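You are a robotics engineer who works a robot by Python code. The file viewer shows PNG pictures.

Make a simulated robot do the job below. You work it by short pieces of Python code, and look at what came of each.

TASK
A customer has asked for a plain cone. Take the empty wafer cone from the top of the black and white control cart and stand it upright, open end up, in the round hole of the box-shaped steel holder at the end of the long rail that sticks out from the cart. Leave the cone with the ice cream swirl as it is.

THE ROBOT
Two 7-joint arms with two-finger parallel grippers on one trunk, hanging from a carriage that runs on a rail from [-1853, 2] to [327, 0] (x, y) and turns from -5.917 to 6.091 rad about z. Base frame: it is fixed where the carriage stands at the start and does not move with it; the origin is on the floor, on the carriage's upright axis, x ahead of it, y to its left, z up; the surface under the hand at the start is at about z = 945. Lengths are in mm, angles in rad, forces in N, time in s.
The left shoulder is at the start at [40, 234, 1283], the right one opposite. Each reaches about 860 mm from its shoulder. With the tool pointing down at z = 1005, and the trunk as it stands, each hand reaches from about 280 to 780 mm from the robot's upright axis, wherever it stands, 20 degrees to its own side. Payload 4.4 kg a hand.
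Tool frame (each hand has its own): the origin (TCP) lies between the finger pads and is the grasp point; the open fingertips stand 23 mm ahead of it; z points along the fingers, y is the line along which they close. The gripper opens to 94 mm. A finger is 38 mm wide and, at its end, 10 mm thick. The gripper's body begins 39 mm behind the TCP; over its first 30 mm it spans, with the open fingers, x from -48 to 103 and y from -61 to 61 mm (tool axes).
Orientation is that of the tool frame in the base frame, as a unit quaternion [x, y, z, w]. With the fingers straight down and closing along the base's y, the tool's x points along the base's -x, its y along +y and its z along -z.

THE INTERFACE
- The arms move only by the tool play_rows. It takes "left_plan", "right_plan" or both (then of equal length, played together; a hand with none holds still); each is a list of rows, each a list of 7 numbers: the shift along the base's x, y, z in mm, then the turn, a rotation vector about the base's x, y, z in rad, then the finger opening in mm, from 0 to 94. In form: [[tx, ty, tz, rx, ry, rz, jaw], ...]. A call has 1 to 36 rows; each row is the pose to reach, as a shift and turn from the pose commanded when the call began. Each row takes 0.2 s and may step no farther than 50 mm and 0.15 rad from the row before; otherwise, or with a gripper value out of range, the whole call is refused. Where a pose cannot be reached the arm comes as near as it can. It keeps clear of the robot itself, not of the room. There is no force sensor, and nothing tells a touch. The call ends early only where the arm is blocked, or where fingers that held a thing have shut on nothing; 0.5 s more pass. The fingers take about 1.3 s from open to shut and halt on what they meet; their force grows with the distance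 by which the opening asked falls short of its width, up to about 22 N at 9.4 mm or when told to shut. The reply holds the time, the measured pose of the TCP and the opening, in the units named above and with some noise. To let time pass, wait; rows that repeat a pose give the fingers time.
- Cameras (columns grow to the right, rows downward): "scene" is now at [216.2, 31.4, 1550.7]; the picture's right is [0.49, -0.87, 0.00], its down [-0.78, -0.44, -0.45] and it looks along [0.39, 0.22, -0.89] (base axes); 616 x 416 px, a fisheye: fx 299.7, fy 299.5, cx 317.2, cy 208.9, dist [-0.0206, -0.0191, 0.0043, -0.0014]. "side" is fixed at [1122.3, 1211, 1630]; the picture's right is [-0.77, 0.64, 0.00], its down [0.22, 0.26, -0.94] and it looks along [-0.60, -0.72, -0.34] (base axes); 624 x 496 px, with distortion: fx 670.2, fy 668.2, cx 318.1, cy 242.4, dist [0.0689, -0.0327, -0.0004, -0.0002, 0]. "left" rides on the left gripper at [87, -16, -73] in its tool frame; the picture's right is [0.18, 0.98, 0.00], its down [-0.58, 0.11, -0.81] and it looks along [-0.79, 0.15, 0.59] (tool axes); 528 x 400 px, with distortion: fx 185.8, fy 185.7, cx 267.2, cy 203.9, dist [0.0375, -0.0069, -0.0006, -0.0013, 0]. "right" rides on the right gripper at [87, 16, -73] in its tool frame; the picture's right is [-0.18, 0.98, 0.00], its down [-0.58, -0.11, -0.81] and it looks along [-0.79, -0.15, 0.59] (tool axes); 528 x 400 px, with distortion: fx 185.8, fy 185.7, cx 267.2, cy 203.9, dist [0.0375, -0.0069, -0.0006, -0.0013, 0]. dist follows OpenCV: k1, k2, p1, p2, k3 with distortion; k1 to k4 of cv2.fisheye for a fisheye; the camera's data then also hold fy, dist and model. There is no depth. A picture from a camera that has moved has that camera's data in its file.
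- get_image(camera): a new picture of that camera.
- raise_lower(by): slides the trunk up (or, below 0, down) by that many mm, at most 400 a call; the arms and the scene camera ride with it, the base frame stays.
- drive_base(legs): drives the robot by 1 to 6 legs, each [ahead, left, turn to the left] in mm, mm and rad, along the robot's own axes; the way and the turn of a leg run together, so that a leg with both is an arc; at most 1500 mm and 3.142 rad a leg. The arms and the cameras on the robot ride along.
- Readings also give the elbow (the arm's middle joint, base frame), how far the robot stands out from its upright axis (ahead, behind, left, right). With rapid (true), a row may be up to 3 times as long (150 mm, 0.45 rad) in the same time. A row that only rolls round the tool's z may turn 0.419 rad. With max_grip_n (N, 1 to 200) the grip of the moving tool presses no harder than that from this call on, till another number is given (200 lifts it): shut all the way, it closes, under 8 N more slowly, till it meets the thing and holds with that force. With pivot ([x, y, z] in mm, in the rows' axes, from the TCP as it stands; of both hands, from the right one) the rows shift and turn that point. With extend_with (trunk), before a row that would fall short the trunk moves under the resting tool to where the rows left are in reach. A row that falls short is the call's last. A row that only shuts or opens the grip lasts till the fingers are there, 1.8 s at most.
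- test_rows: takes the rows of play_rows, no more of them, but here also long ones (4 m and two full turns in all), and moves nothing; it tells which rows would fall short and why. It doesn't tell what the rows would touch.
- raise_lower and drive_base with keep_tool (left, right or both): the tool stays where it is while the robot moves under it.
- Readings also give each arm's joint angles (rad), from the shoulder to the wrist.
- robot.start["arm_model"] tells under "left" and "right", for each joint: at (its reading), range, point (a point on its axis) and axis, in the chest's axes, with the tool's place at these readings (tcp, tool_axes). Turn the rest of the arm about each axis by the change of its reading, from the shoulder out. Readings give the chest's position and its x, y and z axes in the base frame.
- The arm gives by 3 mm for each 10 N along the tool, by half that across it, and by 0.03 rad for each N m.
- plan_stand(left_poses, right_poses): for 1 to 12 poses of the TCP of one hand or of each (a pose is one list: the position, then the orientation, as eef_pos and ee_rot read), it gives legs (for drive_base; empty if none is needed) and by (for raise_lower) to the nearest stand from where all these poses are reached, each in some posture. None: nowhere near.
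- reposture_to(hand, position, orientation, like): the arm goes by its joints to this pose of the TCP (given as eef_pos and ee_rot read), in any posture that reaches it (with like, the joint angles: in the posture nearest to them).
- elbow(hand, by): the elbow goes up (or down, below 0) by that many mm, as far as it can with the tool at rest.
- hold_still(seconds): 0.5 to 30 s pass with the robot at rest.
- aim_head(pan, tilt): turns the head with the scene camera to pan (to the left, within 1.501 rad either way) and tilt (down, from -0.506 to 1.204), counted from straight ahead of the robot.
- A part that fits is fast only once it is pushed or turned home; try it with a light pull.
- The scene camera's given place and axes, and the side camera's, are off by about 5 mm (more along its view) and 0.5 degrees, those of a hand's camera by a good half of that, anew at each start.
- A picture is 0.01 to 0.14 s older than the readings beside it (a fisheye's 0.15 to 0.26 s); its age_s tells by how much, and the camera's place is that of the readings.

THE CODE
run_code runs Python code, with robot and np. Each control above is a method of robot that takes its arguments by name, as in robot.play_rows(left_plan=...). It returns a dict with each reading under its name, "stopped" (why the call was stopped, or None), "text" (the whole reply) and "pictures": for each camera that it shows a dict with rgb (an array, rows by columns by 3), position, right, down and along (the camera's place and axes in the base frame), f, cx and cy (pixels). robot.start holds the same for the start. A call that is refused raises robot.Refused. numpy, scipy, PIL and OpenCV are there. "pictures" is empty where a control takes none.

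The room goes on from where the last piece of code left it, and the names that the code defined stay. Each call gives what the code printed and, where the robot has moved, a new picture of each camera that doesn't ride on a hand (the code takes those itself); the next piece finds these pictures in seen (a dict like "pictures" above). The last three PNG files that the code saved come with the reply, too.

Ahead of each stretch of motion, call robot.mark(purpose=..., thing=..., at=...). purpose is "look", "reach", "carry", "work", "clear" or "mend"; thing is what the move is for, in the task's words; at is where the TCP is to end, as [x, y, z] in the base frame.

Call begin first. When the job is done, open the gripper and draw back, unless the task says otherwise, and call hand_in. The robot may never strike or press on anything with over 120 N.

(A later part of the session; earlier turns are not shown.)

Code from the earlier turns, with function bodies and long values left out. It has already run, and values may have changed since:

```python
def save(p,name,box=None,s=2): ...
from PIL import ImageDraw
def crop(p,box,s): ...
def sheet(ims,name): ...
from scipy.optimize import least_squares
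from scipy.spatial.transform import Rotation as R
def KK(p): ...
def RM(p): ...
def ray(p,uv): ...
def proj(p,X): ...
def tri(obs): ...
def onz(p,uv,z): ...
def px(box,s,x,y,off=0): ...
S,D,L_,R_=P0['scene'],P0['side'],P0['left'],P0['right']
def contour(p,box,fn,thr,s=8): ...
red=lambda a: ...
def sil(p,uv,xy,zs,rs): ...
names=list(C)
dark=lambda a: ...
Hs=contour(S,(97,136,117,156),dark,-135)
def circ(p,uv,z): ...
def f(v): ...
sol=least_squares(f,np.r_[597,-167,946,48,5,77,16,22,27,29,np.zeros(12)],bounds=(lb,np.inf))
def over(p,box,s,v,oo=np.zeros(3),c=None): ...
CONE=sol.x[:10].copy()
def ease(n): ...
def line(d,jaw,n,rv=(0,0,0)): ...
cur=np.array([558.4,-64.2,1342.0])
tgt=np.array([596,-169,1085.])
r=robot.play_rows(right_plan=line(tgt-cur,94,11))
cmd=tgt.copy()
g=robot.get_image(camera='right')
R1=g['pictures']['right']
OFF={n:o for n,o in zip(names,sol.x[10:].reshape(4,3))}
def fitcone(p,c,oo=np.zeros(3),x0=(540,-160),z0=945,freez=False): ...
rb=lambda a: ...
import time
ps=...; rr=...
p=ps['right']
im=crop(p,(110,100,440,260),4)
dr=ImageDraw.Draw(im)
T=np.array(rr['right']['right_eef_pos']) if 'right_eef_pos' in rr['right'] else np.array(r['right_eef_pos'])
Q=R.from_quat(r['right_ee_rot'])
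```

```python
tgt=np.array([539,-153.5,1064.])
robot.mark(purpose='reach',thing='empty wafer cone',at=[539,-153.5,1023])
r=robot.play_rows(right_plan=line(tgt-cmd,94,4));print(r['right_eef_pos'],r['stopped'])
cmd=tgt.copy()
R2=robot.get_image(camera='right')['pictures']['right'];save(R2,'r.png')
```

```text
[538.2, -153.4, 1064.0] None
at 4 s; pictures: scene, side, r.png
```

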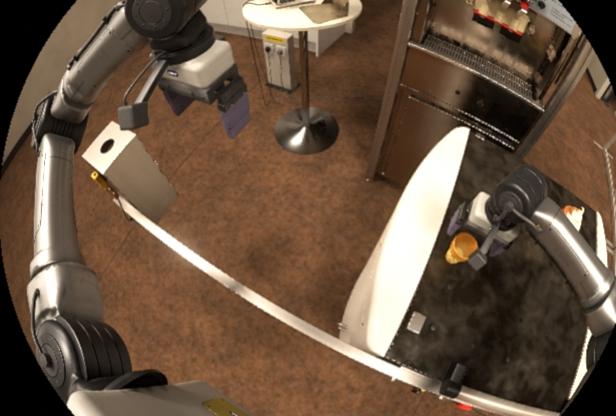

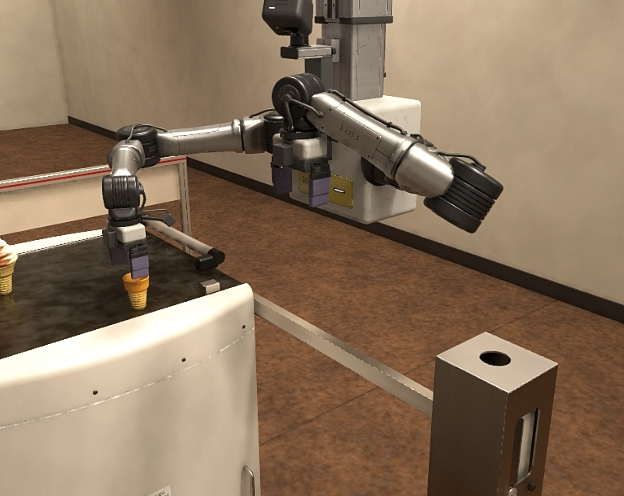

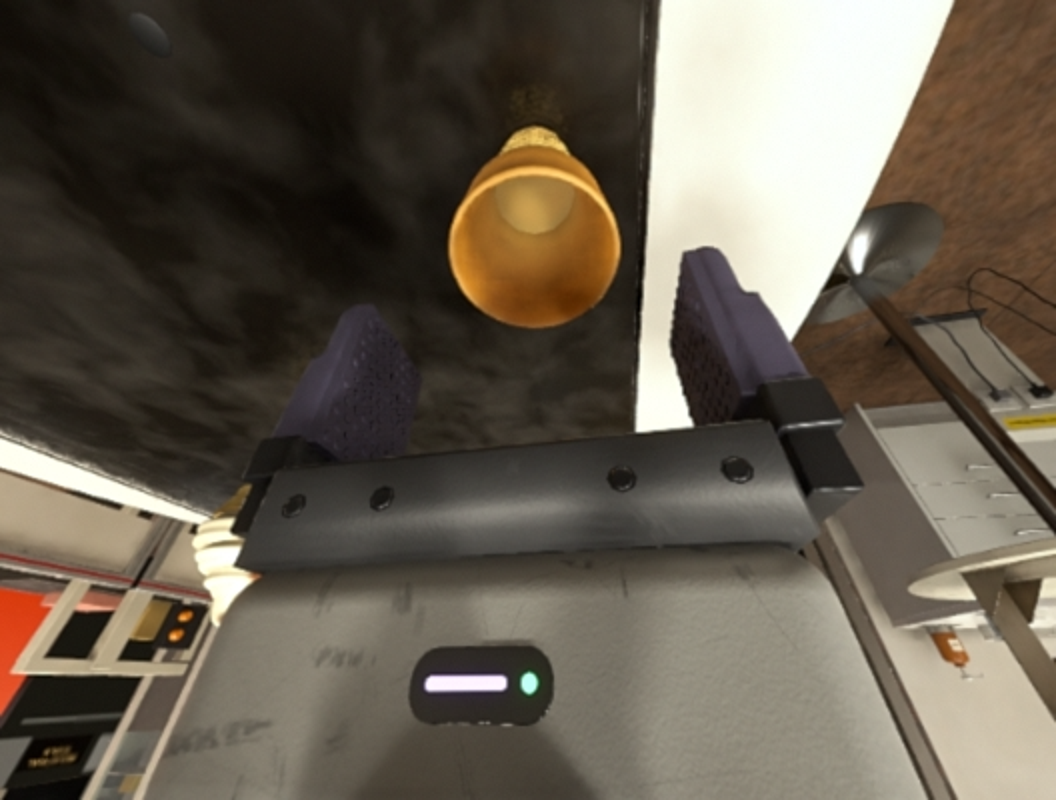

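```python
L2=robot.get_image(camera='left')['pictures']['left']
c=contour(R2,(210,55,325,175),rb,60)
print('right',R2['age_s'],fitcone(R2,c),fitcone(R2,c,freez=True))
print('scene',seen['scene']['age_s'],fitcone(seen['scene'],contour(seen['scene'],(440,225,485,270),rb,70),OFF['scene']))
cs=contour(seen['side'],(115,279,155,312),rb,62)
print('side',seen['side']['age_s'],fitcone(seen['side'],cs,OFF['side']))
cl=contour(L2,(0,45,48,115),rb,80)
print('left',fitcone(L2,cl,OFF['left']))
v=CONE.copy();v[:3]=fitcone(R2,c,freez=True)[0]
sheet([over(R2,(210,55,325,175),6,v,c=c),crop(seen['side'],(95,215,175,325),6),crop(L2,(0,45,80,165),6)],'a.png')
```

```text
right 0.035 (array([ 524.3, -149.8]), np.float64(0.27)) (array([ 525.3, -150. ,  942.8]), np.float64(0.22))
scene 0.22 (array([ 526. , -150.2]), np.float64(1.98))
side 0.072 (array([ 527.2, -150.3]), np.float64(0.62))
left (array([ 526.1, -150.6]), np.float64(4.68))
at 4 s; pictures: a.png
```

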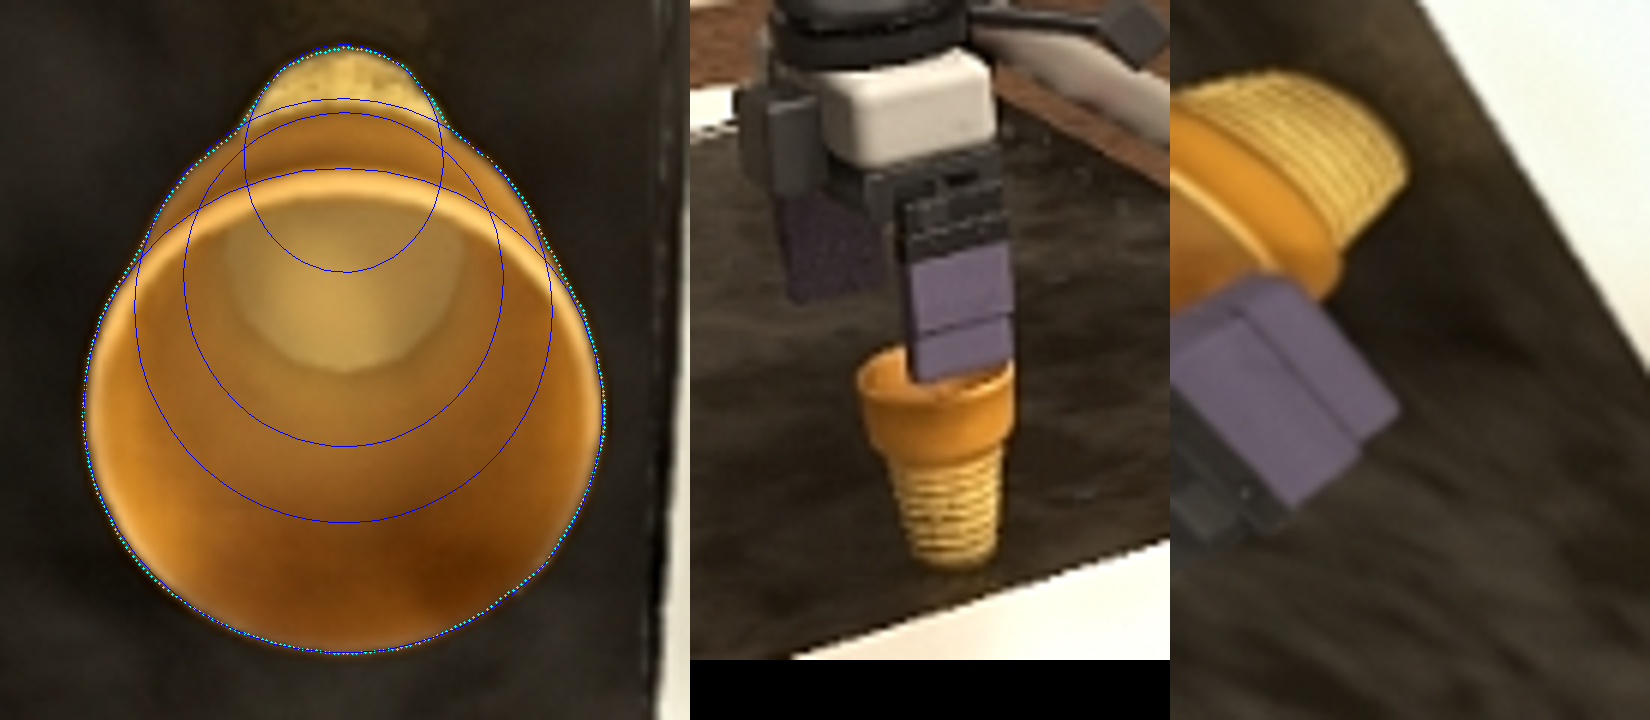

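```python
tgt=np.array([526.5,-149.8,1022.]);d=tgt-cmd
robot.mark(purpose='reach',thing='empty wafer cone',at=tgt.tolist())
rows=[[float(d[0]*a),float(d[1]*a),float(d[2]*b),0,0,0,j] for a,b,j in [(0.35,0.12,94),(0.8,0.38,90),(1,0.68,86),(1,0.9,82),(1,1,78)]]
r=robot.play_rows(right_plan=rows);print(r['right_eef_pos'],r['right_finger_gap'],r['stopped'])
cmd=tgt.copy()
R3=robot.get_image(camera='right')['pictures']['right']
c=contour(R3,(195,80,335,228),rb,45)
e=fitcone(R3,c,z0=944);print(e,fitcone(R3,c,freez=True))
save(R3,'r0.png')
if abs(e[0][0]-525)<4 and abs(e[0][1]+150)<3 and not r['stopped']:
    r=robot.play_rows(right_plan=[[0,0,0,0,0,0,0]],max_grip_n=3);print(r['text'])
    R4=robot.get_image(camera='right')['pictures']['right'];save(R4,'r.png')
```

```text
[525.6, -148.2, 1022.4] 78.1 None
(array([ 526.4, -150. ]), np.float64(6.84)) (array([ 529.7, -151.6,  937.7]), np.float64(6.88))
clock: 7.9
left_eef_pos: [390.0, 288.0, 1305.3]
left_ee_rot: [0.001, 1.0, 0.0, 0.0]
left_finger_gap: 94.1
left_joint angles: [1.672, 1.042, -1.101, 2.119, 1.93, -2.009, 1.169]
left_elbow: [250.7, 543.7, 1319.5]
right_eef_pos: [525.7, -148.6, 1022.3]
right_ee_rot: [0.0, 1.0, 0.0, -0.001]
right_finger_gap: 56.5
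right_joint angles: [1.436, 0.618, -1.663, 1.726, -1.707, 1.421, -2.018]
right_elbow: [361.6, -426.0, 1237.7]
right joints allow a turn about the tool's z of: [5.061, -0.873]
trunk travel left (down, up): [-420.0, 350.0]
robot x, y, heading: [-1.5, -2.3, 0.002]
stands out: [578.0, 94.0, 621.0, 496.0]
chest position: [-0.0, 0.0, 1283.9]
chest axes: [[1.0, 0.0, 0.0], [0.0, 1.0, 0.0], [0.0, 0.0, 1.0]]
head pan, tilt: [0.51, 1.107]
at 8 s; pictures: scene, side, r0.png, r.png
```

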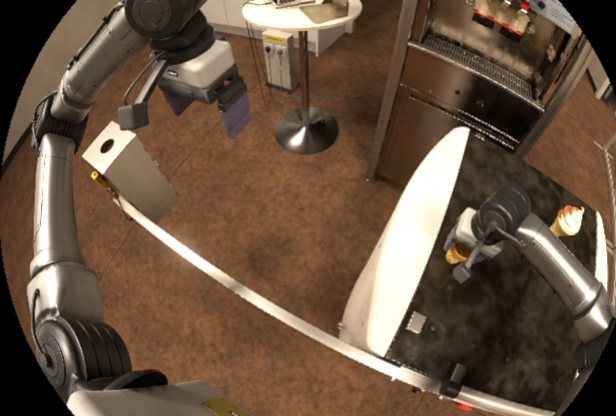

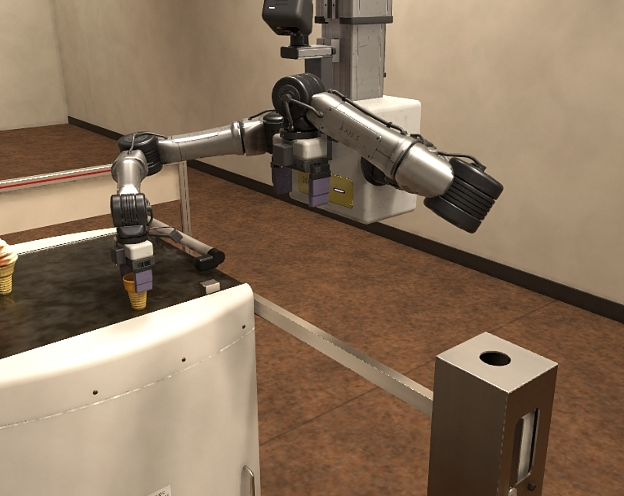

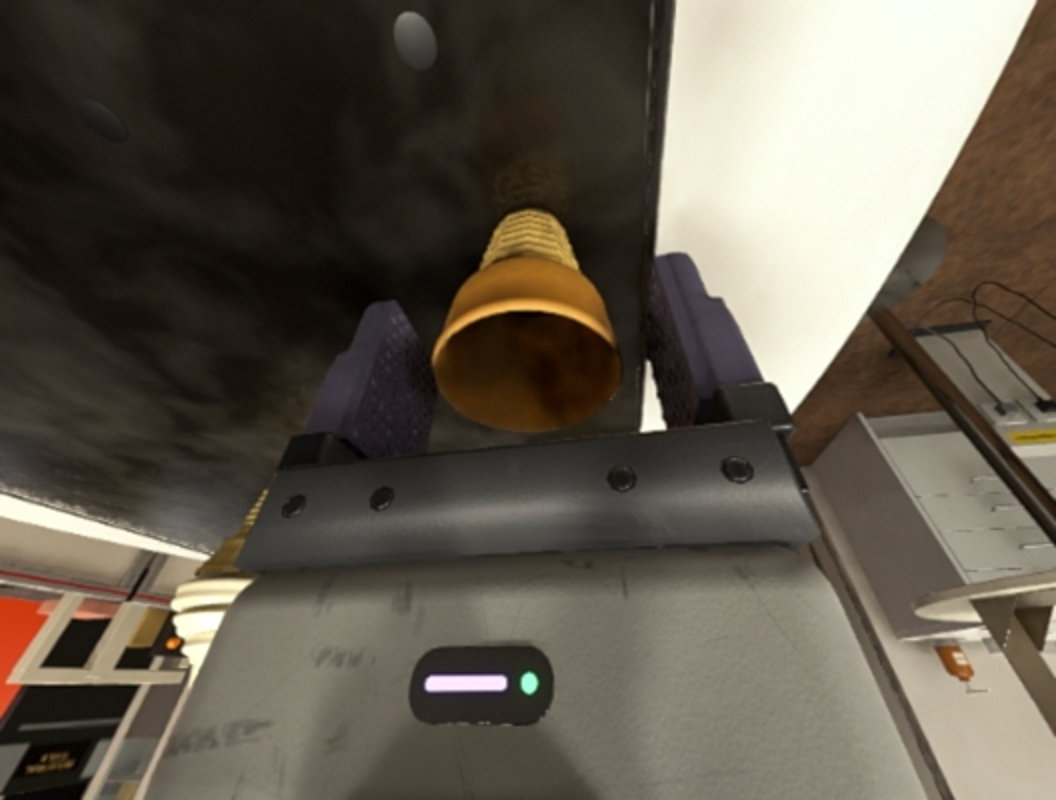

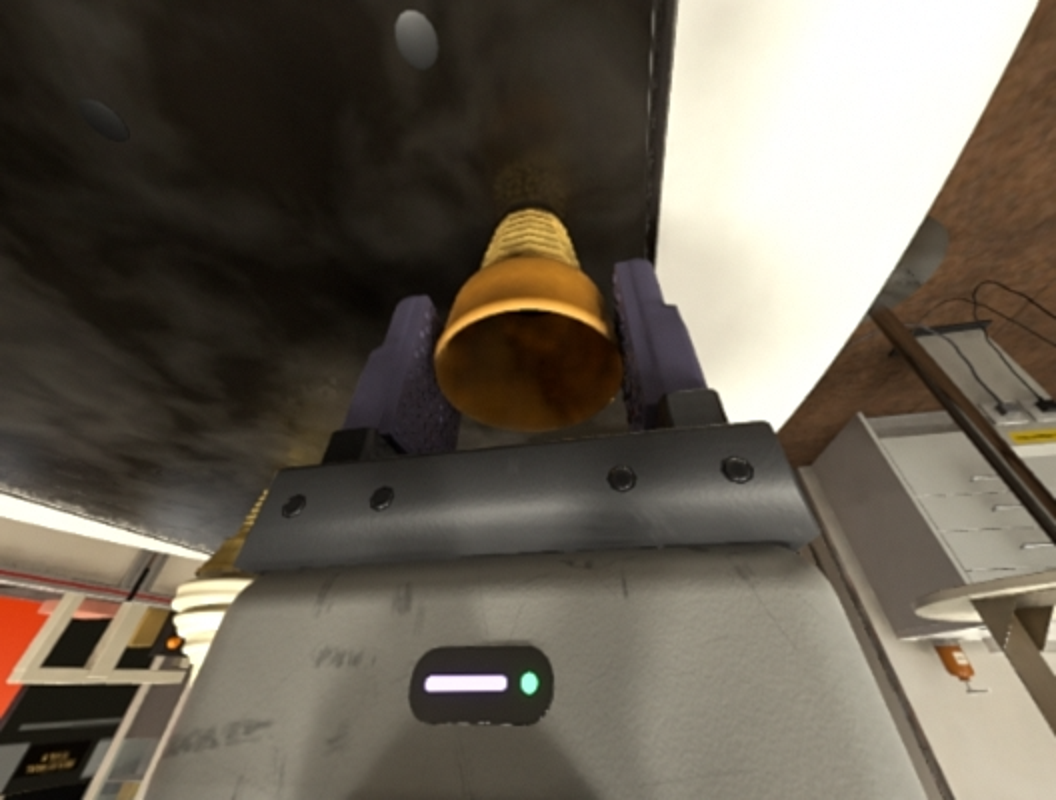

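```python
HOLE=np.array([315,678,1098.])
for th in [1.35,1.45,1.55]:
    h=R.from_rotvec([0,0,-th]).apply(HOLE);t=np.r_[h[:2],1215];d=t-cmd
    print(th,t.round(),robot.test_rows(right_plan=[[0,0,40,0,0,0,0],d.tolist()+[0,0,0,0],(d+[10,0,0]).tolist()+[0,0,0,0],(d+[10,0,-90]).tolist()+[0,0,0,0],(d+[10,0,20]).tolist()+[0,0,0,0]])['text'])
```

```text
1.35 [ 731. -159. 1215.] right hand would fall short: row 3, 4, 5 (row 3: the arm is stretched; short by 8.0 mm and 0.0 rad; the last pose is in reach with the trunk moved by 100.0 mm; with extend_with the robot looks for a place from which the rows are in reach)
1.45 [ 711. -231. 1215.] every row is in reach
1.55 [ 684. -301. 1215.] every row is in reach
at 8 s; pictures: scene, side
```

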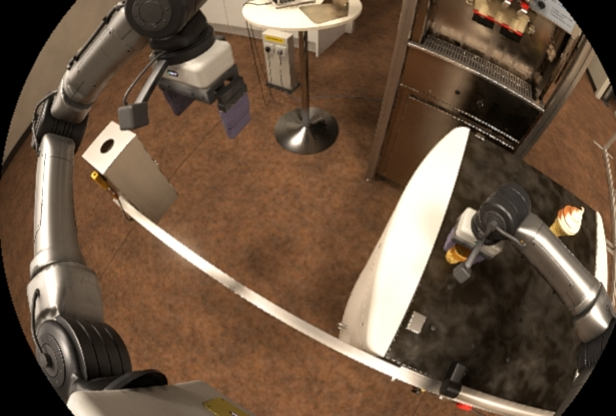

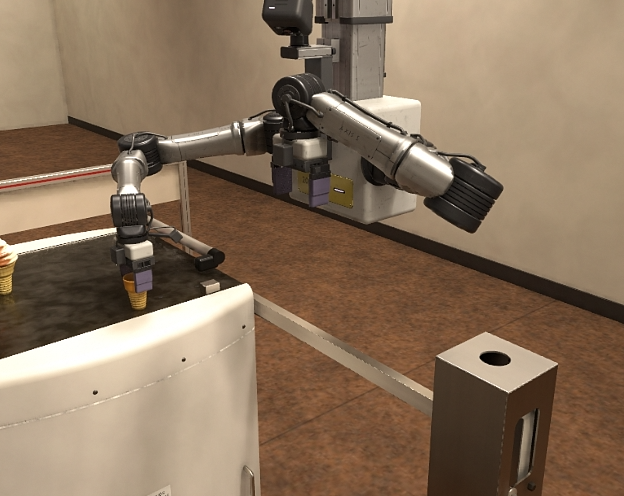

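```python
TH=1.5
h=R.from_rotvec([0,0,-TH]).apply(HOLE);tgt=np.r_[h[:2],1215];d=tgt-cmd
robot.mark(purpose='carry',thing='empty wafer cone',at=[315,678,1131])
c1=np.array([0,0,140.])
rows=[(2*s*(1-s)*c1+s*s*d).tolist()+[0,0,0,0] for s in ease(14)]
r=robot.play_rows(right_plan=rows);print(r['text'])
cmd=tgt.copy()
R5=robot.get_image(camera='right')['pictures']['right'];save(R5,'r.png')
```

```text
clock: 11.0
left_eef_pos: [390.1, 288.1, 1305.3]
left_ee_rot: [0.001, 1.0, 0.0, 0.0]
left_finger_gap: 94.1
left_joint angles: [1.672, 1.042, -1.101, 2.119, 1.93, -2.009, 1.169]
left_elbow: [250.7, 543.7, 1319.5]
right_eef_pos: [698.1, -266.5, 1214.7]
right_ee_rot: [0.0, 1.0, 0.0, -0.001]
right_finger_gap: 56.6
right_joint angles: [1.7, 0.435, -1.538, 0.834, -1.541, 1.716, -2.738]
right_elbow: [389.7, -364.2, 1331.0]
right joints allow a turn about the tool's z of: [5.76, -0.175]
trunk travel left (down, up): [-420.0, 350.0]
robot x, y, heading: [-1.5, -2.3, 0.002]
stands out: [749.0, 94.0, 621.0, 431.0]
chest position: [0.1, 0.1, 1283.9]
chest axes: [[1.0, 0.0, 0.0001], [0.0, 1.0, 0.0001], [-0.0001, -0.0001, 1.0]]
head pan, tilt: [0.51, 1.107]
at 11 s; pictures: scene, side, r.png
```

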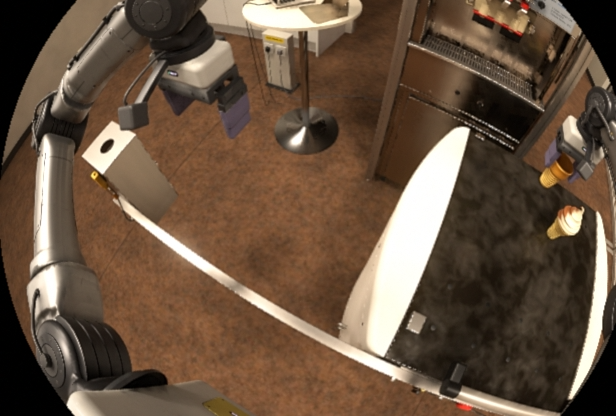

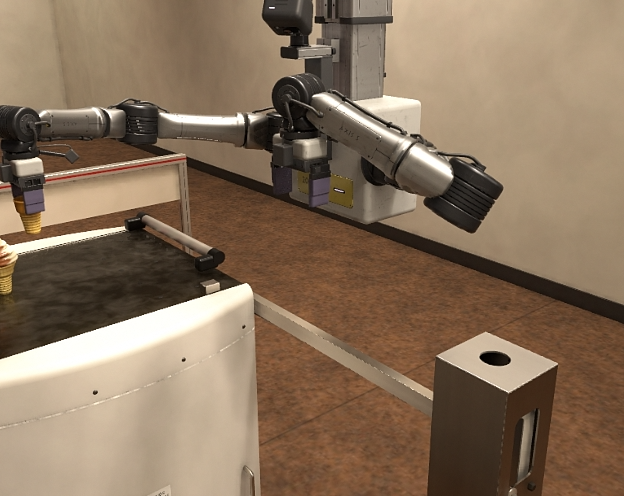

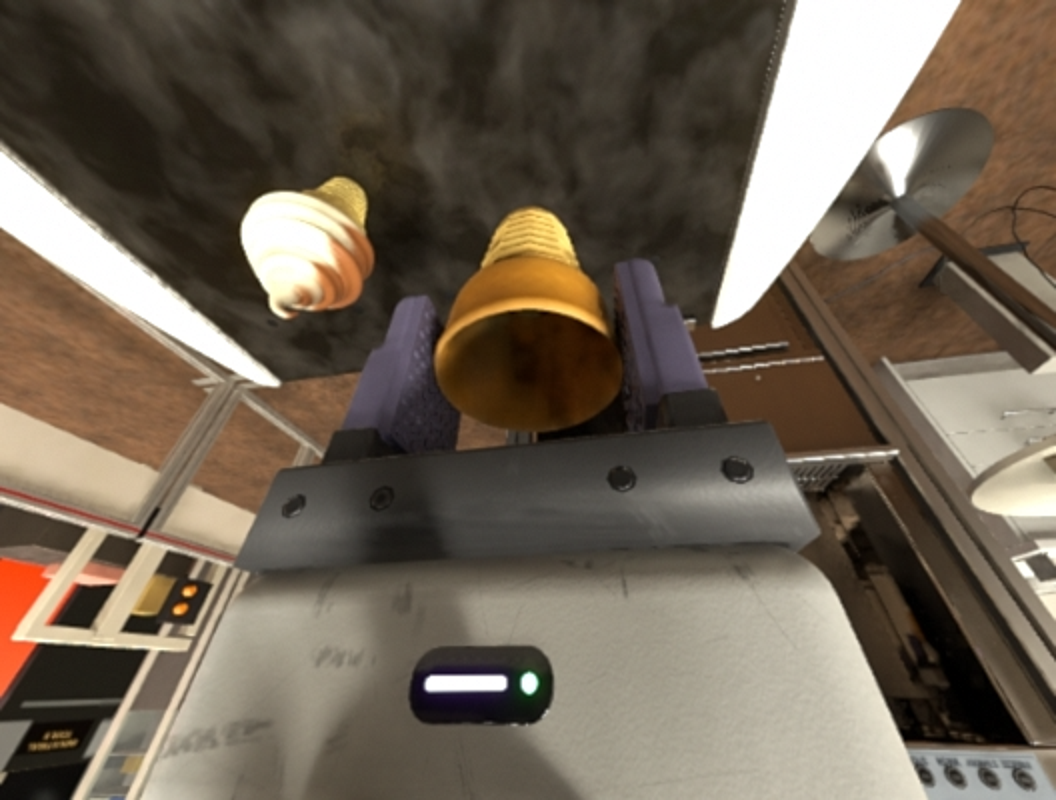

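```python
robot.mark(purpose='carry',thing='empty wafer cone',at=[315,678,1215])
r=robot.drive_base(legs=[[0,0,TH]]);print(r['text'])
R6=robot.get_image(camera='right')['pictures']['right'];save(R6,'r.png')
```

```text
clock: 14.9
left_eef_pos: [-257.9, 411.9, 1305.5]
left_ee_rot: [-0.68, 0.734, 0.0, 0.0]
left_finger_gap: 94.1
left_joint angles: [1.672, 1.044, -1.101, 2.119, 1.93, -2.009, 1.169]
left_elbow: [-523.8, 290.3, 1317.4]
right_eef_pos: [318.5, 676.3, 1215.4]
right_ee_rot: [-0.68, 0.733, -0.002, 0.0]
right_finger_gap: 56.6
right_joint angles: [1.7, 0.436, -1.539, 0.838, -1.543, 1.716, -2.737]
right_elbow: [390.8, 359.9, 1330.9]
trunk travel left (down, up): [-421.0, 349.0]
robot x, y, heading: [1.6, 0.5, 1.497]
stands out: [749.0, 94.0, 622.0, 431.0]
chest position: [-0.2, 0.0, 1283.9]
chest axes: [[0.0763, 0.9971, 0.0], [-0.9971, 0.0763, 0.0003], [0.0003, 0.0, 1.0]]
head pan, tilt: [0.51, 1.107]
at 15 s; pictures: scene, side, r.png
```

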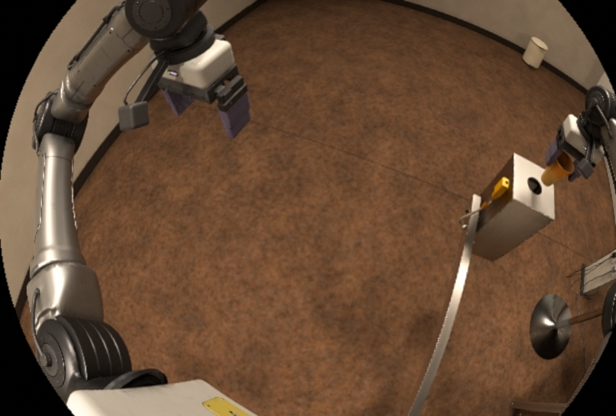

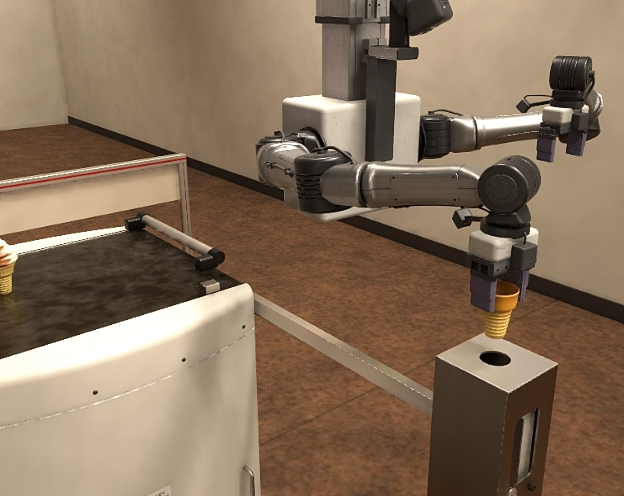

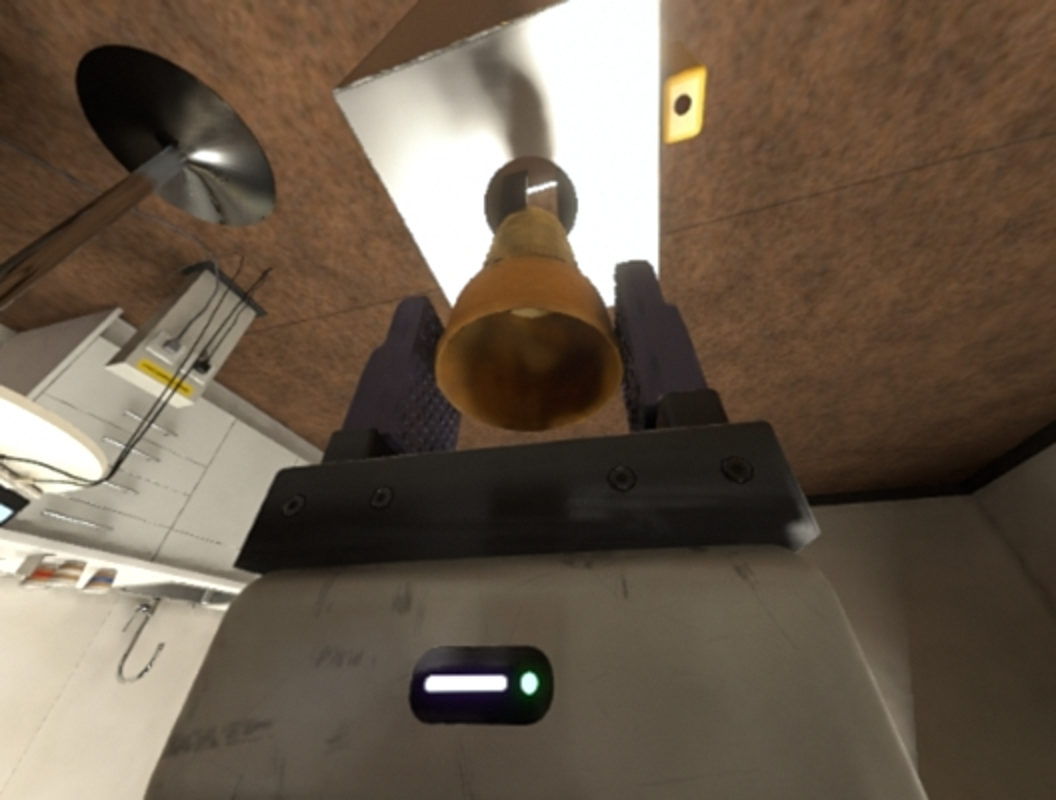

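```python
T=np.array(r['right_eef_pos']);D6=seen['side'];S6=seen['scene']
zb=T[2]-77.3
hc=contour(R6,(235,70,297,116),dark,-165)
hc2=hc[(hc[:,1]>86)|(hc[:,0]>276)]
for z in (1090,1094,1098,1102): print(z,'hand',circ(R6,hc2,z),'side',circ(D6,contour(D6,(474,347,514,370),dark,-95),z))
cc=contour(R5,(215,95,315,165),rb,70)
print('cone in hand pic (before turn)',fitcone(R5,cc,x0=(698,-266),z0=1137.4),fitcone(R5,cc,x0=(698,-266),z0=1137.4,freez=True))
c6=contour(R6,(222,104,308,160),rb,45)
print('cone hand',fitcone(R6,c6,x0=T[:2],z0=zb),fitcone(R6,c6,x0=T[:2],z0=zb,freez=True))
sheet([crop(R6,(215,65,315,175),7),crop(D6,(460,265,535,375),7),crop(S6,(505,135,590,245),7)],'a.png')
v=CONE.copy();v[:3]=[T[0],T[1],zb]
sheet([over(R6,(215,65,315,175),7,v,c=np.r_[hc2,c6]),over(D6,(460,265,535,375),7,v),over(S6,(505,135,590,245),7,v)],'b.png')
print('corner c2 hand',onz(R6,[(166.5,45)],1098),onz(R6,[(166.5,45)],1092))
```

```text
1090 hand (array([322.6, 682. ,  23.8]), np.float64(0.14)) side (array([303.8, 668.5,  23.4]), np.float64(0.32))
1094 hand (array([322.1, 680.2,  23.4]), np.float64(0.14)) side (array([309.9, 672.5,  23.3]), np.float64(0.32))
1098 hand (array([321.5, 678.3,  22.9]), np.float64(0.14)) side (array([315.9, 676.5,  23.1]), np.float64(0.32))
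1102 hand (array([321. , 676.5,  22.4]), np.float64(0.14)) side (array([322. , 680.5,  22.9]), np.float64(0.32))
cone in hand pic (before turn) (array([ 699. , -267.8]), np.float64(6.55)) (array([ 676.4, -263.3, 1187.7]), np.float64(5.22))
cone hand (array([320.6, 675.1]), np.float64(4.56)) (array([ 319.2,  670.4, 1149.8]), np.float64(3.92))
corner c2 hand [[ 384.38082402  615.61190511 1098.        ]] [[ 387.19390267  616.41754422 1092.        ]]
at 15 s; pictures: a.png, b.png
```

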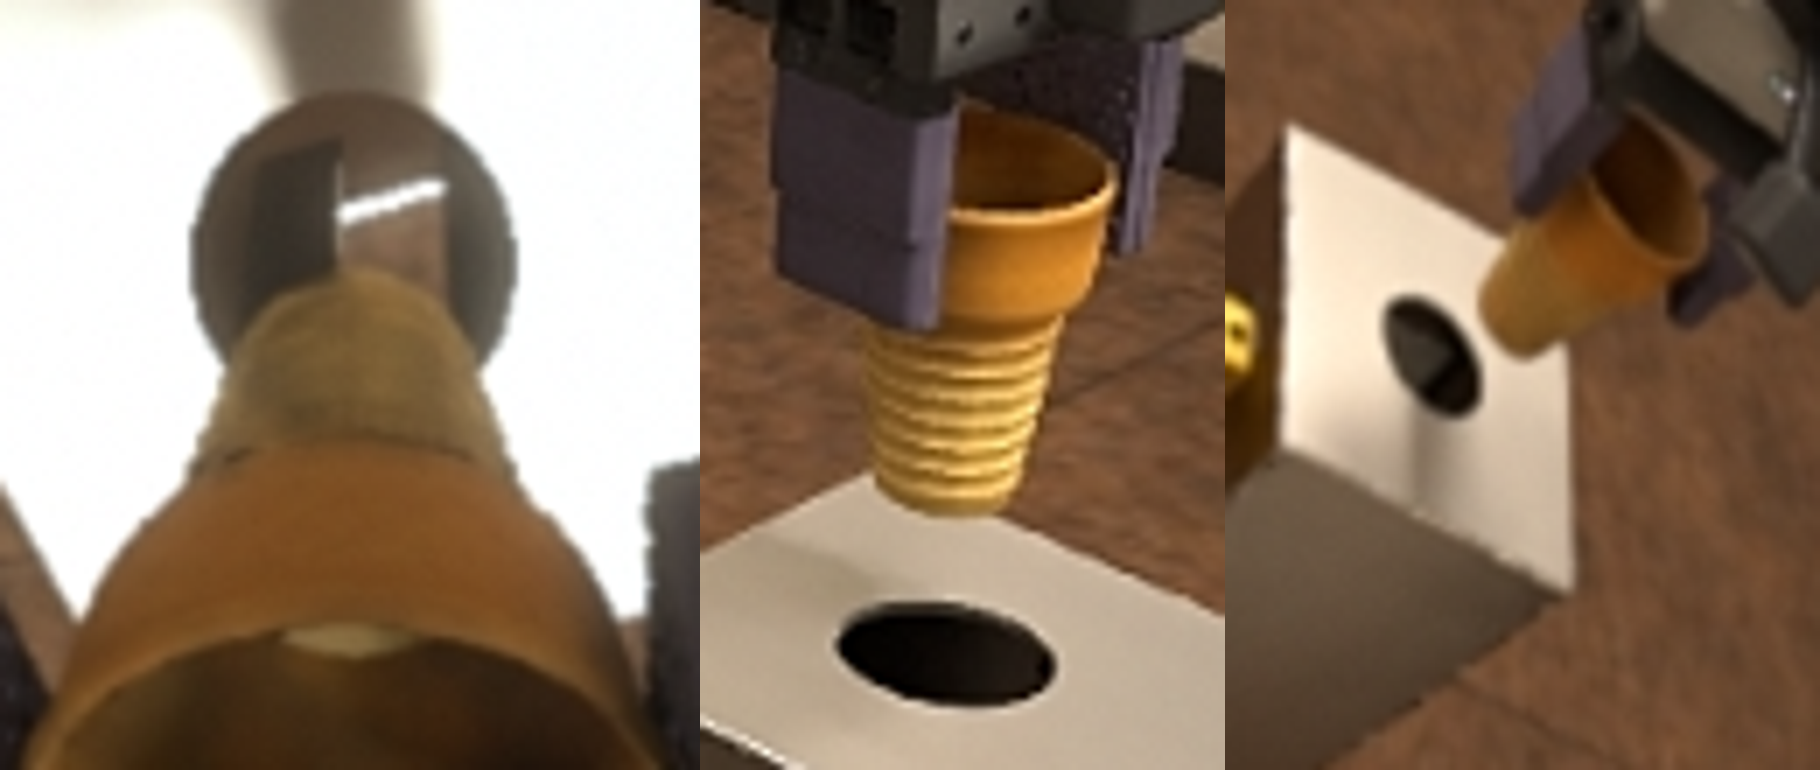

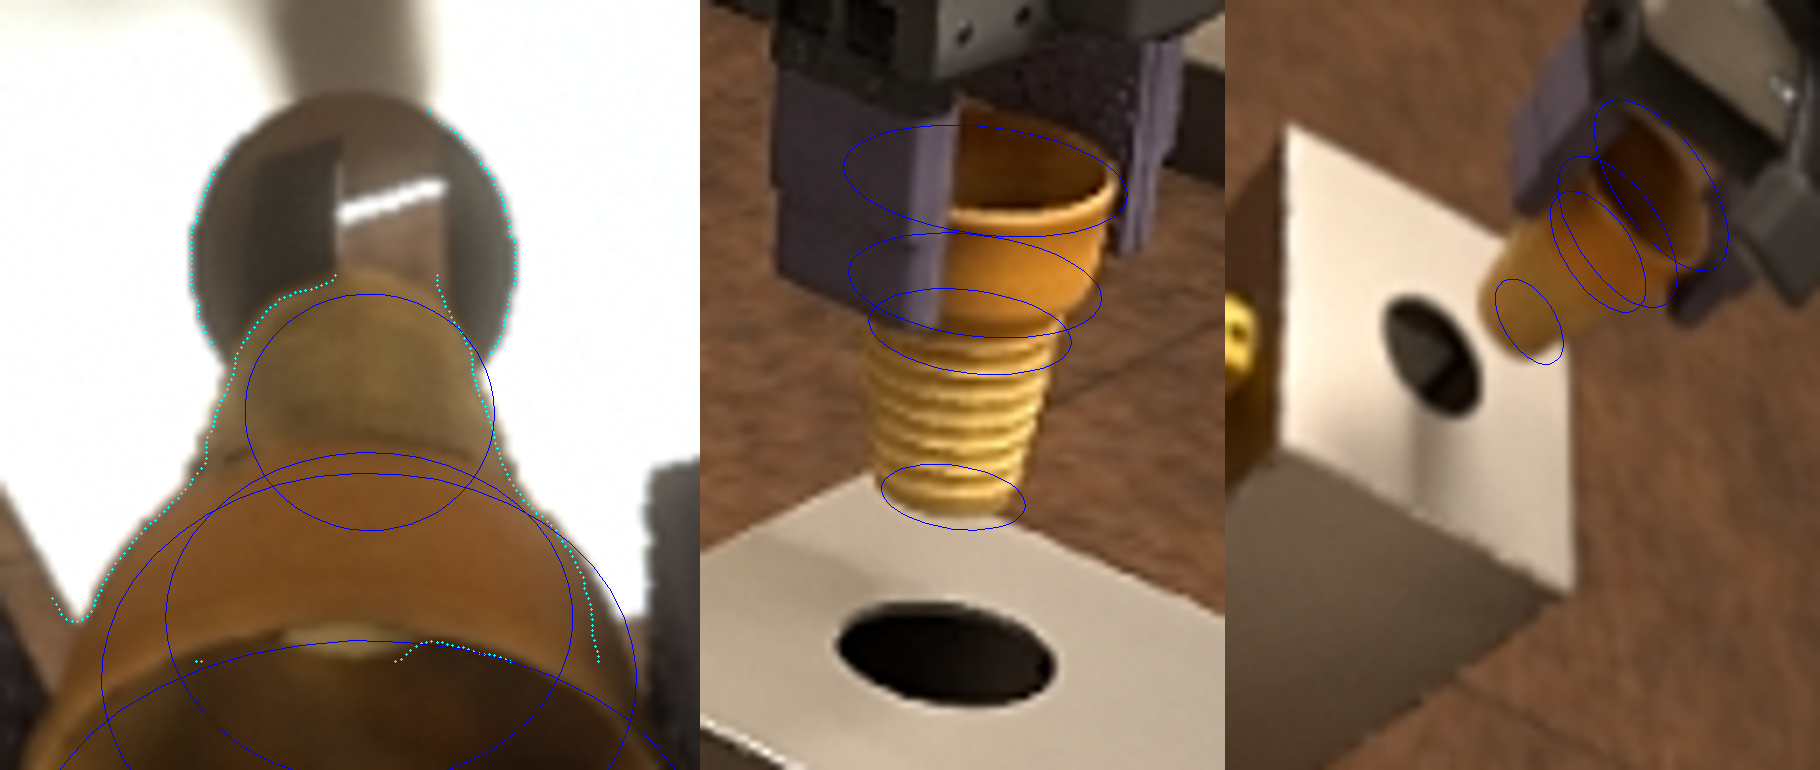

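```python
c5=contour(R5,(222,98,308,146),rb,70)
a5=fitcone(R5,c5,x0=(698,-266),z0=1137.4);print(a5,fitcone(R5,c5,x0=(698,-266),z0=1137.4,freez=True))
aH=fitcone(R6,c5,x0=T[:2],z0=zb);print('hand',aH)
cd=contour(D6,(478,312,520,342),lambda a:a[...,1]-a[...,2],48)
aD=fitcone(D6,cd,x0=T[:2],z0=zb);print('side',aD)
oH=aH[0]-T[:2];oD=aD[0]-T[:2]
hd=contour(D6,(474,347,514,370),dark,-105)
for z in (1096,1098,1100,1102,1104,1106):
    print(z,(circ(R6,hc2,z)[0][:2]-oH).round(1),(circ(D6,hd,z)[0][:2]-oD).round(1))
v=CONE.copy();v[:3]=[T[0],T[1],zb]
sheet([over(R6,(215,65,315,175),7,v,np.r_[oH,0],c=c5),over(D6,(460,265,535,375),7,v,np.r_[oD,0],c=np.r_[cd,hd])],'b.png')
hs=contour(S6,(524,173,545,199),dark,-120)
print('scene-scene hole',tri([(S,Hs.mean(0)),(S6,hs.mean(0))]))
print('base pts',tri([(S6,px((505,135),7,1513,317,1225)),(D6,px((460,265),7,943,488,700))]),tri([(S6,hs.mean(0)),(D6,hd.mean(0))]))
```

```text
(array([ 696.6, -267. ]), np.float64(0.31)) (array([ 693.7, -266.4, 1144.1]), np.float64(0.2))
hand (array([319.5, 673.3]), np.float64(0.28))
side (array([312.5, 671.2]), np.float64(3.71))
1096 [320.8 682.2] [318.9 679.5]
1098 [320.5 681.3] [321.9 681.6]
1100 [320.2 680.4] [324.9 683.6]
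1102 [320.  679.5] [328.  685.6]
1104 [319.7 678.5] [331.  687.6]
1106 [319.4 677.6] [334.  689.6]
scene-scene hole (array([ 315.7,  696.3, 1084.4]), [1.9, 1.9])
base pts (array([ 312.7,  672.5, 1137.2]), [2.5, 2.5]) (array([ 307.9,  677.1, 1096. ]), [5.0, 5.0])
at 15 s; pictures: b.png
```

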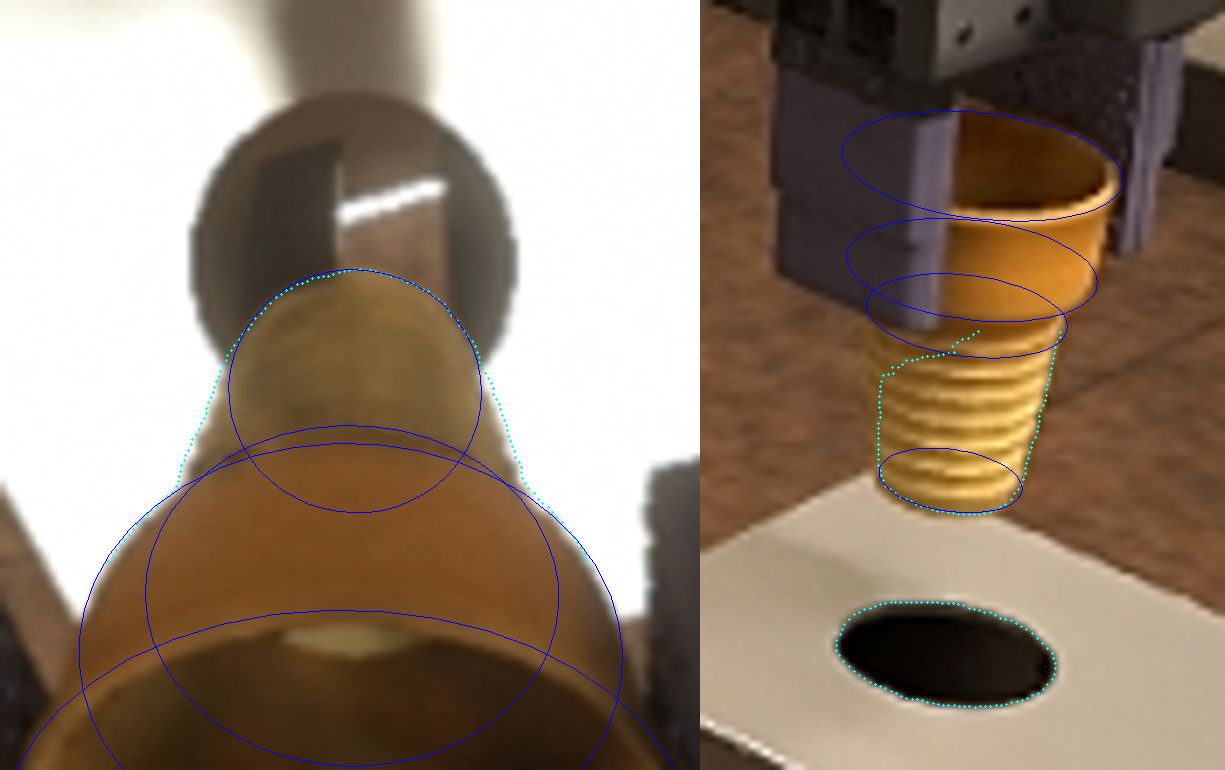

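```python
t1=robot.test_rows(right_plan=[[0,80,0,0,0,0,0]])['text'];print(t1)
assert 'short' in t1   # rows are in the fixed base axes
cmd=T.copy();tgt=np.array([320.8,681.,1156.]);d=tgt-cmd
robot.mark(purpose='carry',thing='empty wafer cone',at=[321,681,1131])
rows=[[float(d[0]*a),float(d[1]*a),float(d[2]*b),0,0,0,0] for a,b in zip([.3,.7,1,1,1,1],ease(6))]
r=robot.play_rows(right_plan=rows);print(r['right_eef_pos'],r['right_ee_rot'],r['right_finger_gap'],r['stopped'])
cmd=tgt.copy()
R7=robot.get_image(camera='right')['pictures']['right'];D7=robot.get_image(camera='side')['pictures']['side'];S7=robot.get_image(camera='scene')['pictures']['scene']
sheet([crop(R7,(215,65,315,175),7),crop(D7,(460,285,535,395),7),crop(S7,(505,135,590,245),7)],'a.png')
```

```text
right hand would fall short: row 1 (row 1: joint 7 at its end (1 is at the shoulder); short by 43.0 mm and 0.0 rad; no clear posture reaches the last pose from here; with extend_with the robot looks for a place from which the rows are in reach)
[321.6, 679.8, 1155.6] [-0.68, 0.733, 0.0, 0.0] 56.6 None
at 17 s; pictures: scene, side, a.png
```

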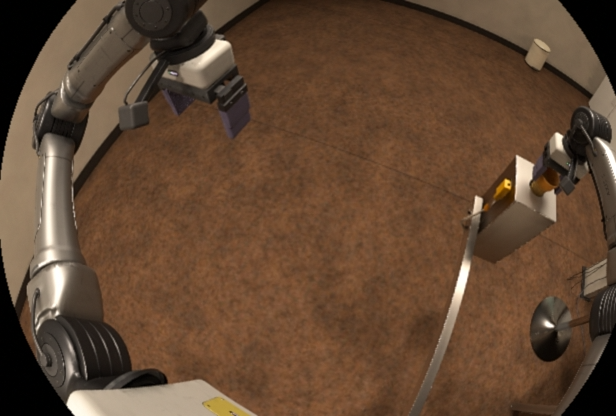

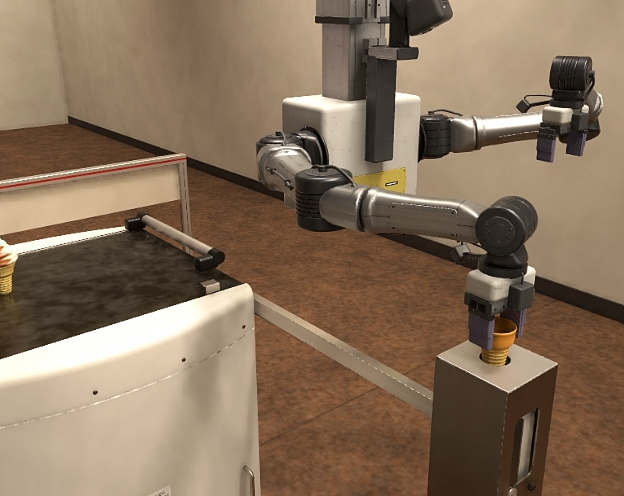

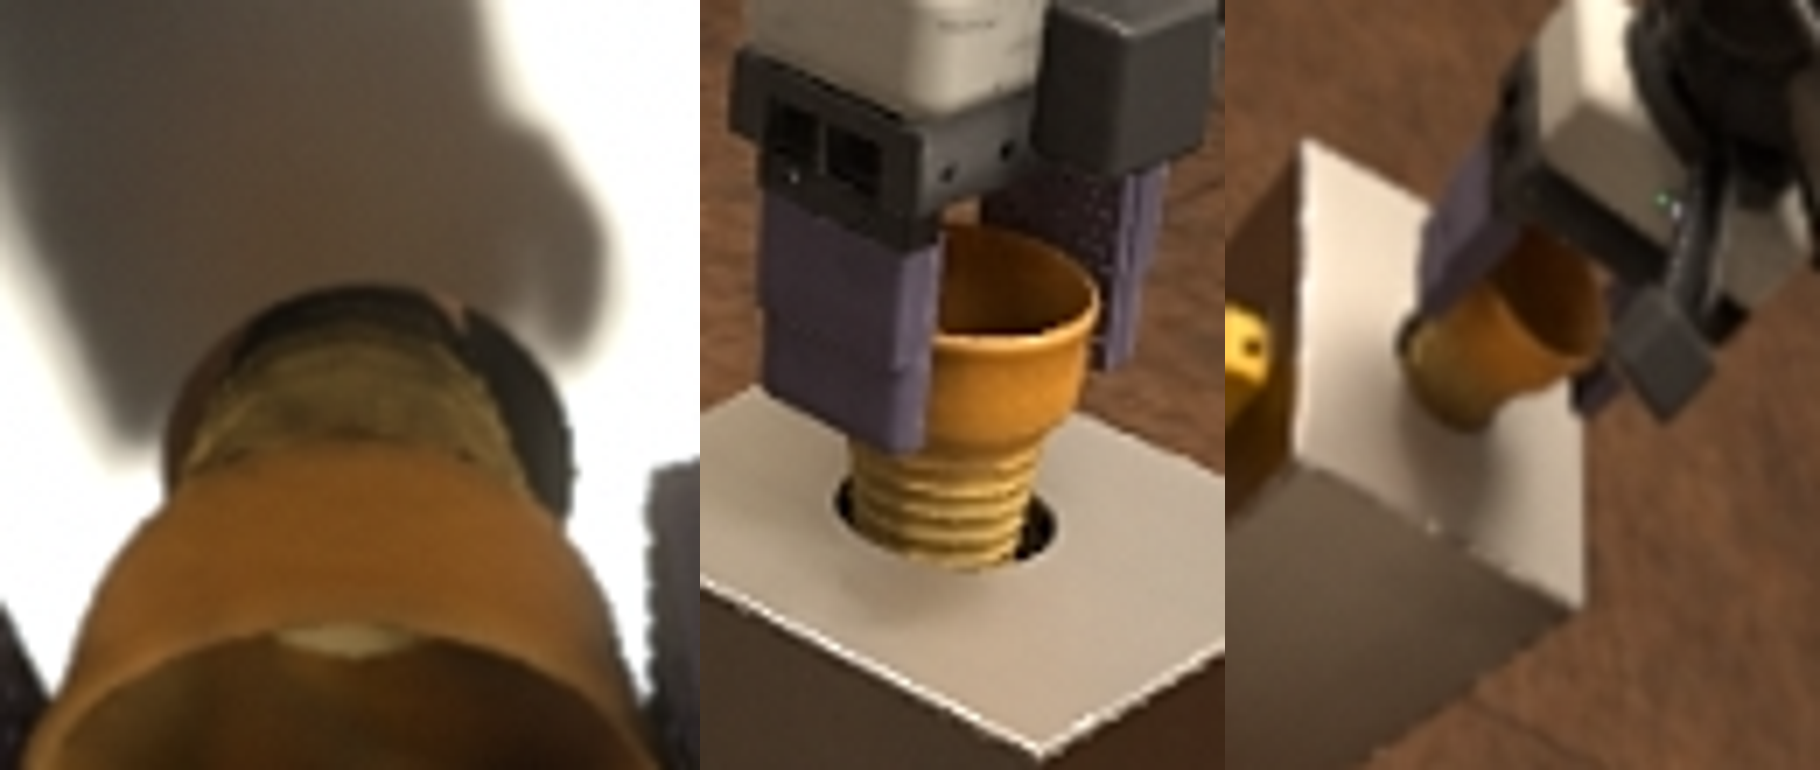

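```python
d=np.array([-1.6,0.3,-25.])
robot.mark(purpose='carry',thing='empty wafer cone',at=[320,680,1130.5])
r=robot.play_rows(right_plan=line(d,0,6));print(r['right_eef_pos'],r['right_ee_rot'],r['right_finger_gap'],r['stopped'])
cmd=cmd+d
R8=robot.get_image(camera='right')['pictures']['right'];D8=robot.get_image(camera='side')['pictures']['side'];S8=robot.get_image(camera='scene')['pictures']['scene']
sheet([crop(R8,(215,65,315,175),7),crop(D8,(460,285,535,395),7),crop(S8,(505,135,590,245),7)],'a.png')
```

```text
[319.4, 680.3, 1132.5] [-0.679, 0.734, 0.0, 0.0] 56.6 None
at 18 s; pictures: scene, side, a.png
```

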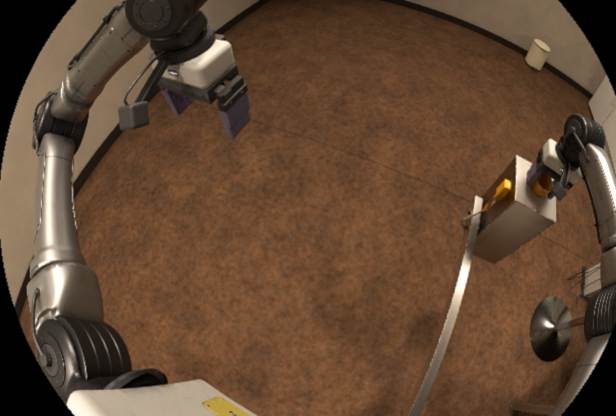

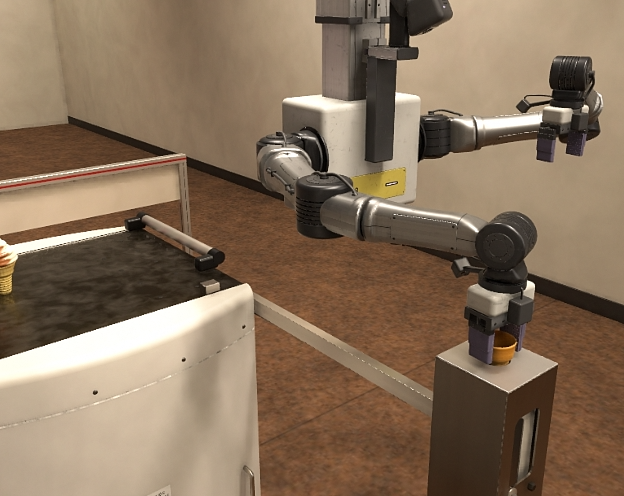

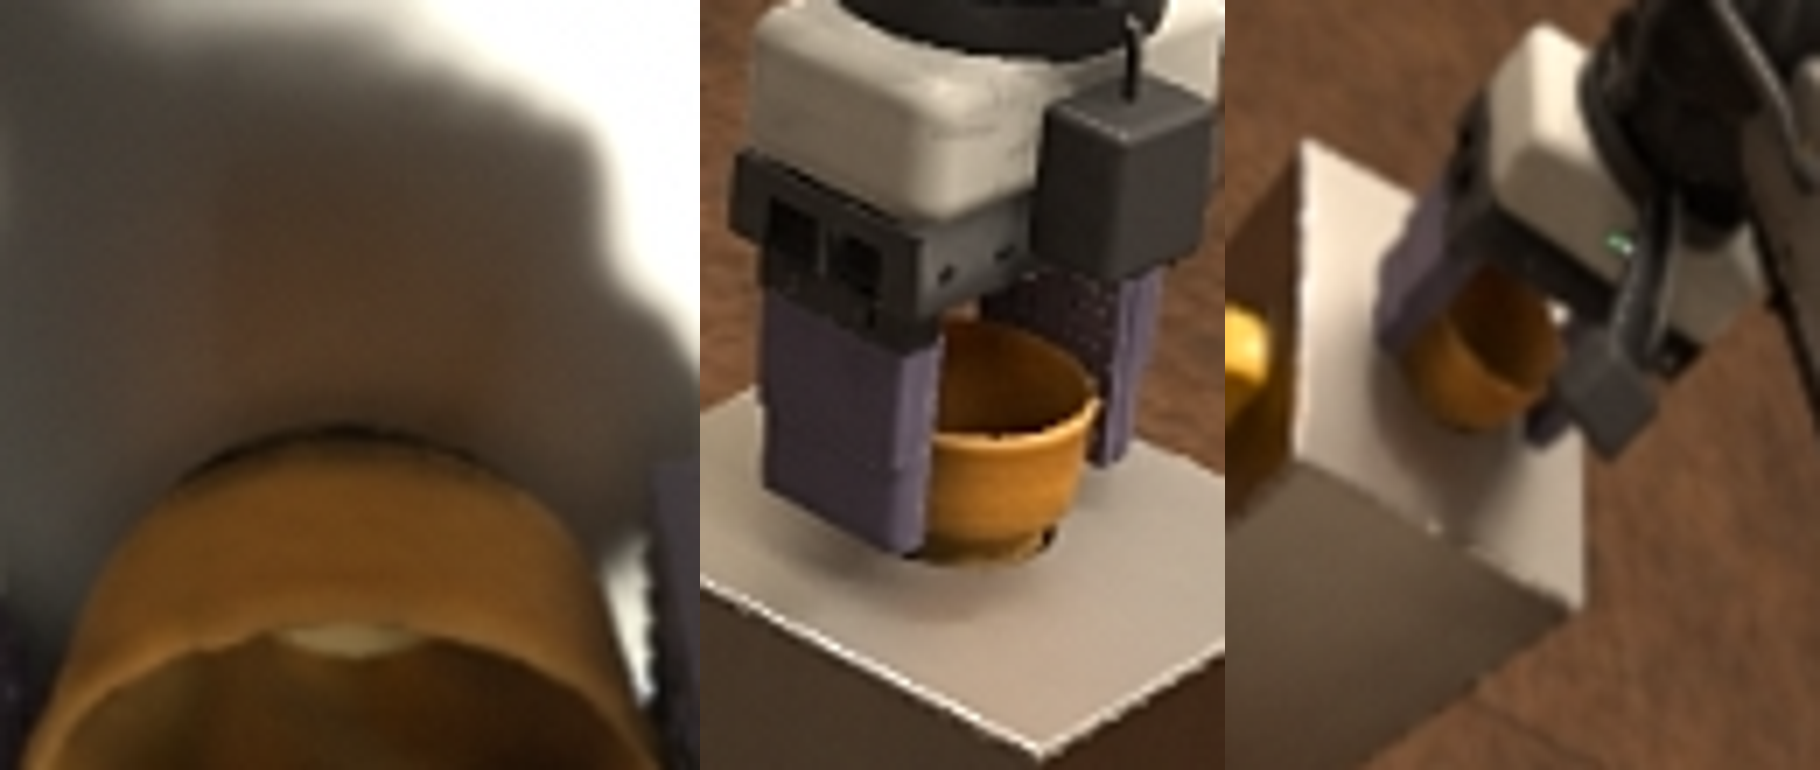

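```python
d=np.array([0,0,-4.])
robot.mark(purpose='carry',thing='empty wafer cone',at=[319.5,680.3,1128.5])
r=robot.play_rows(right_plan=line(d,0,2));print(r['right_eef_pos'],r['right_ee_rot'],r['right_finger_gap'],r['stopped'])
cmd=cmd+d
R9=robot.get_image(camera='right')['pictures']['right'];D9=robot.get_image(camera='side')['pictures']['side']
sheet([crop(R9,(215,65,315,175),7),crop(D9,(460,285,535,395),7)],'a.png')
print(robot.test_rows(right_plan=[[0,0,50,0,0,0,90],[-15,-70,115,0,0,0,90]])['text'])
```

```text
[320.5, 680.2, 1128.4] [-0.68, 0.733, -0.001, -0.001] 56.6 None
every row is in reach
at 19 s; pictures: scene, side, a.png
```

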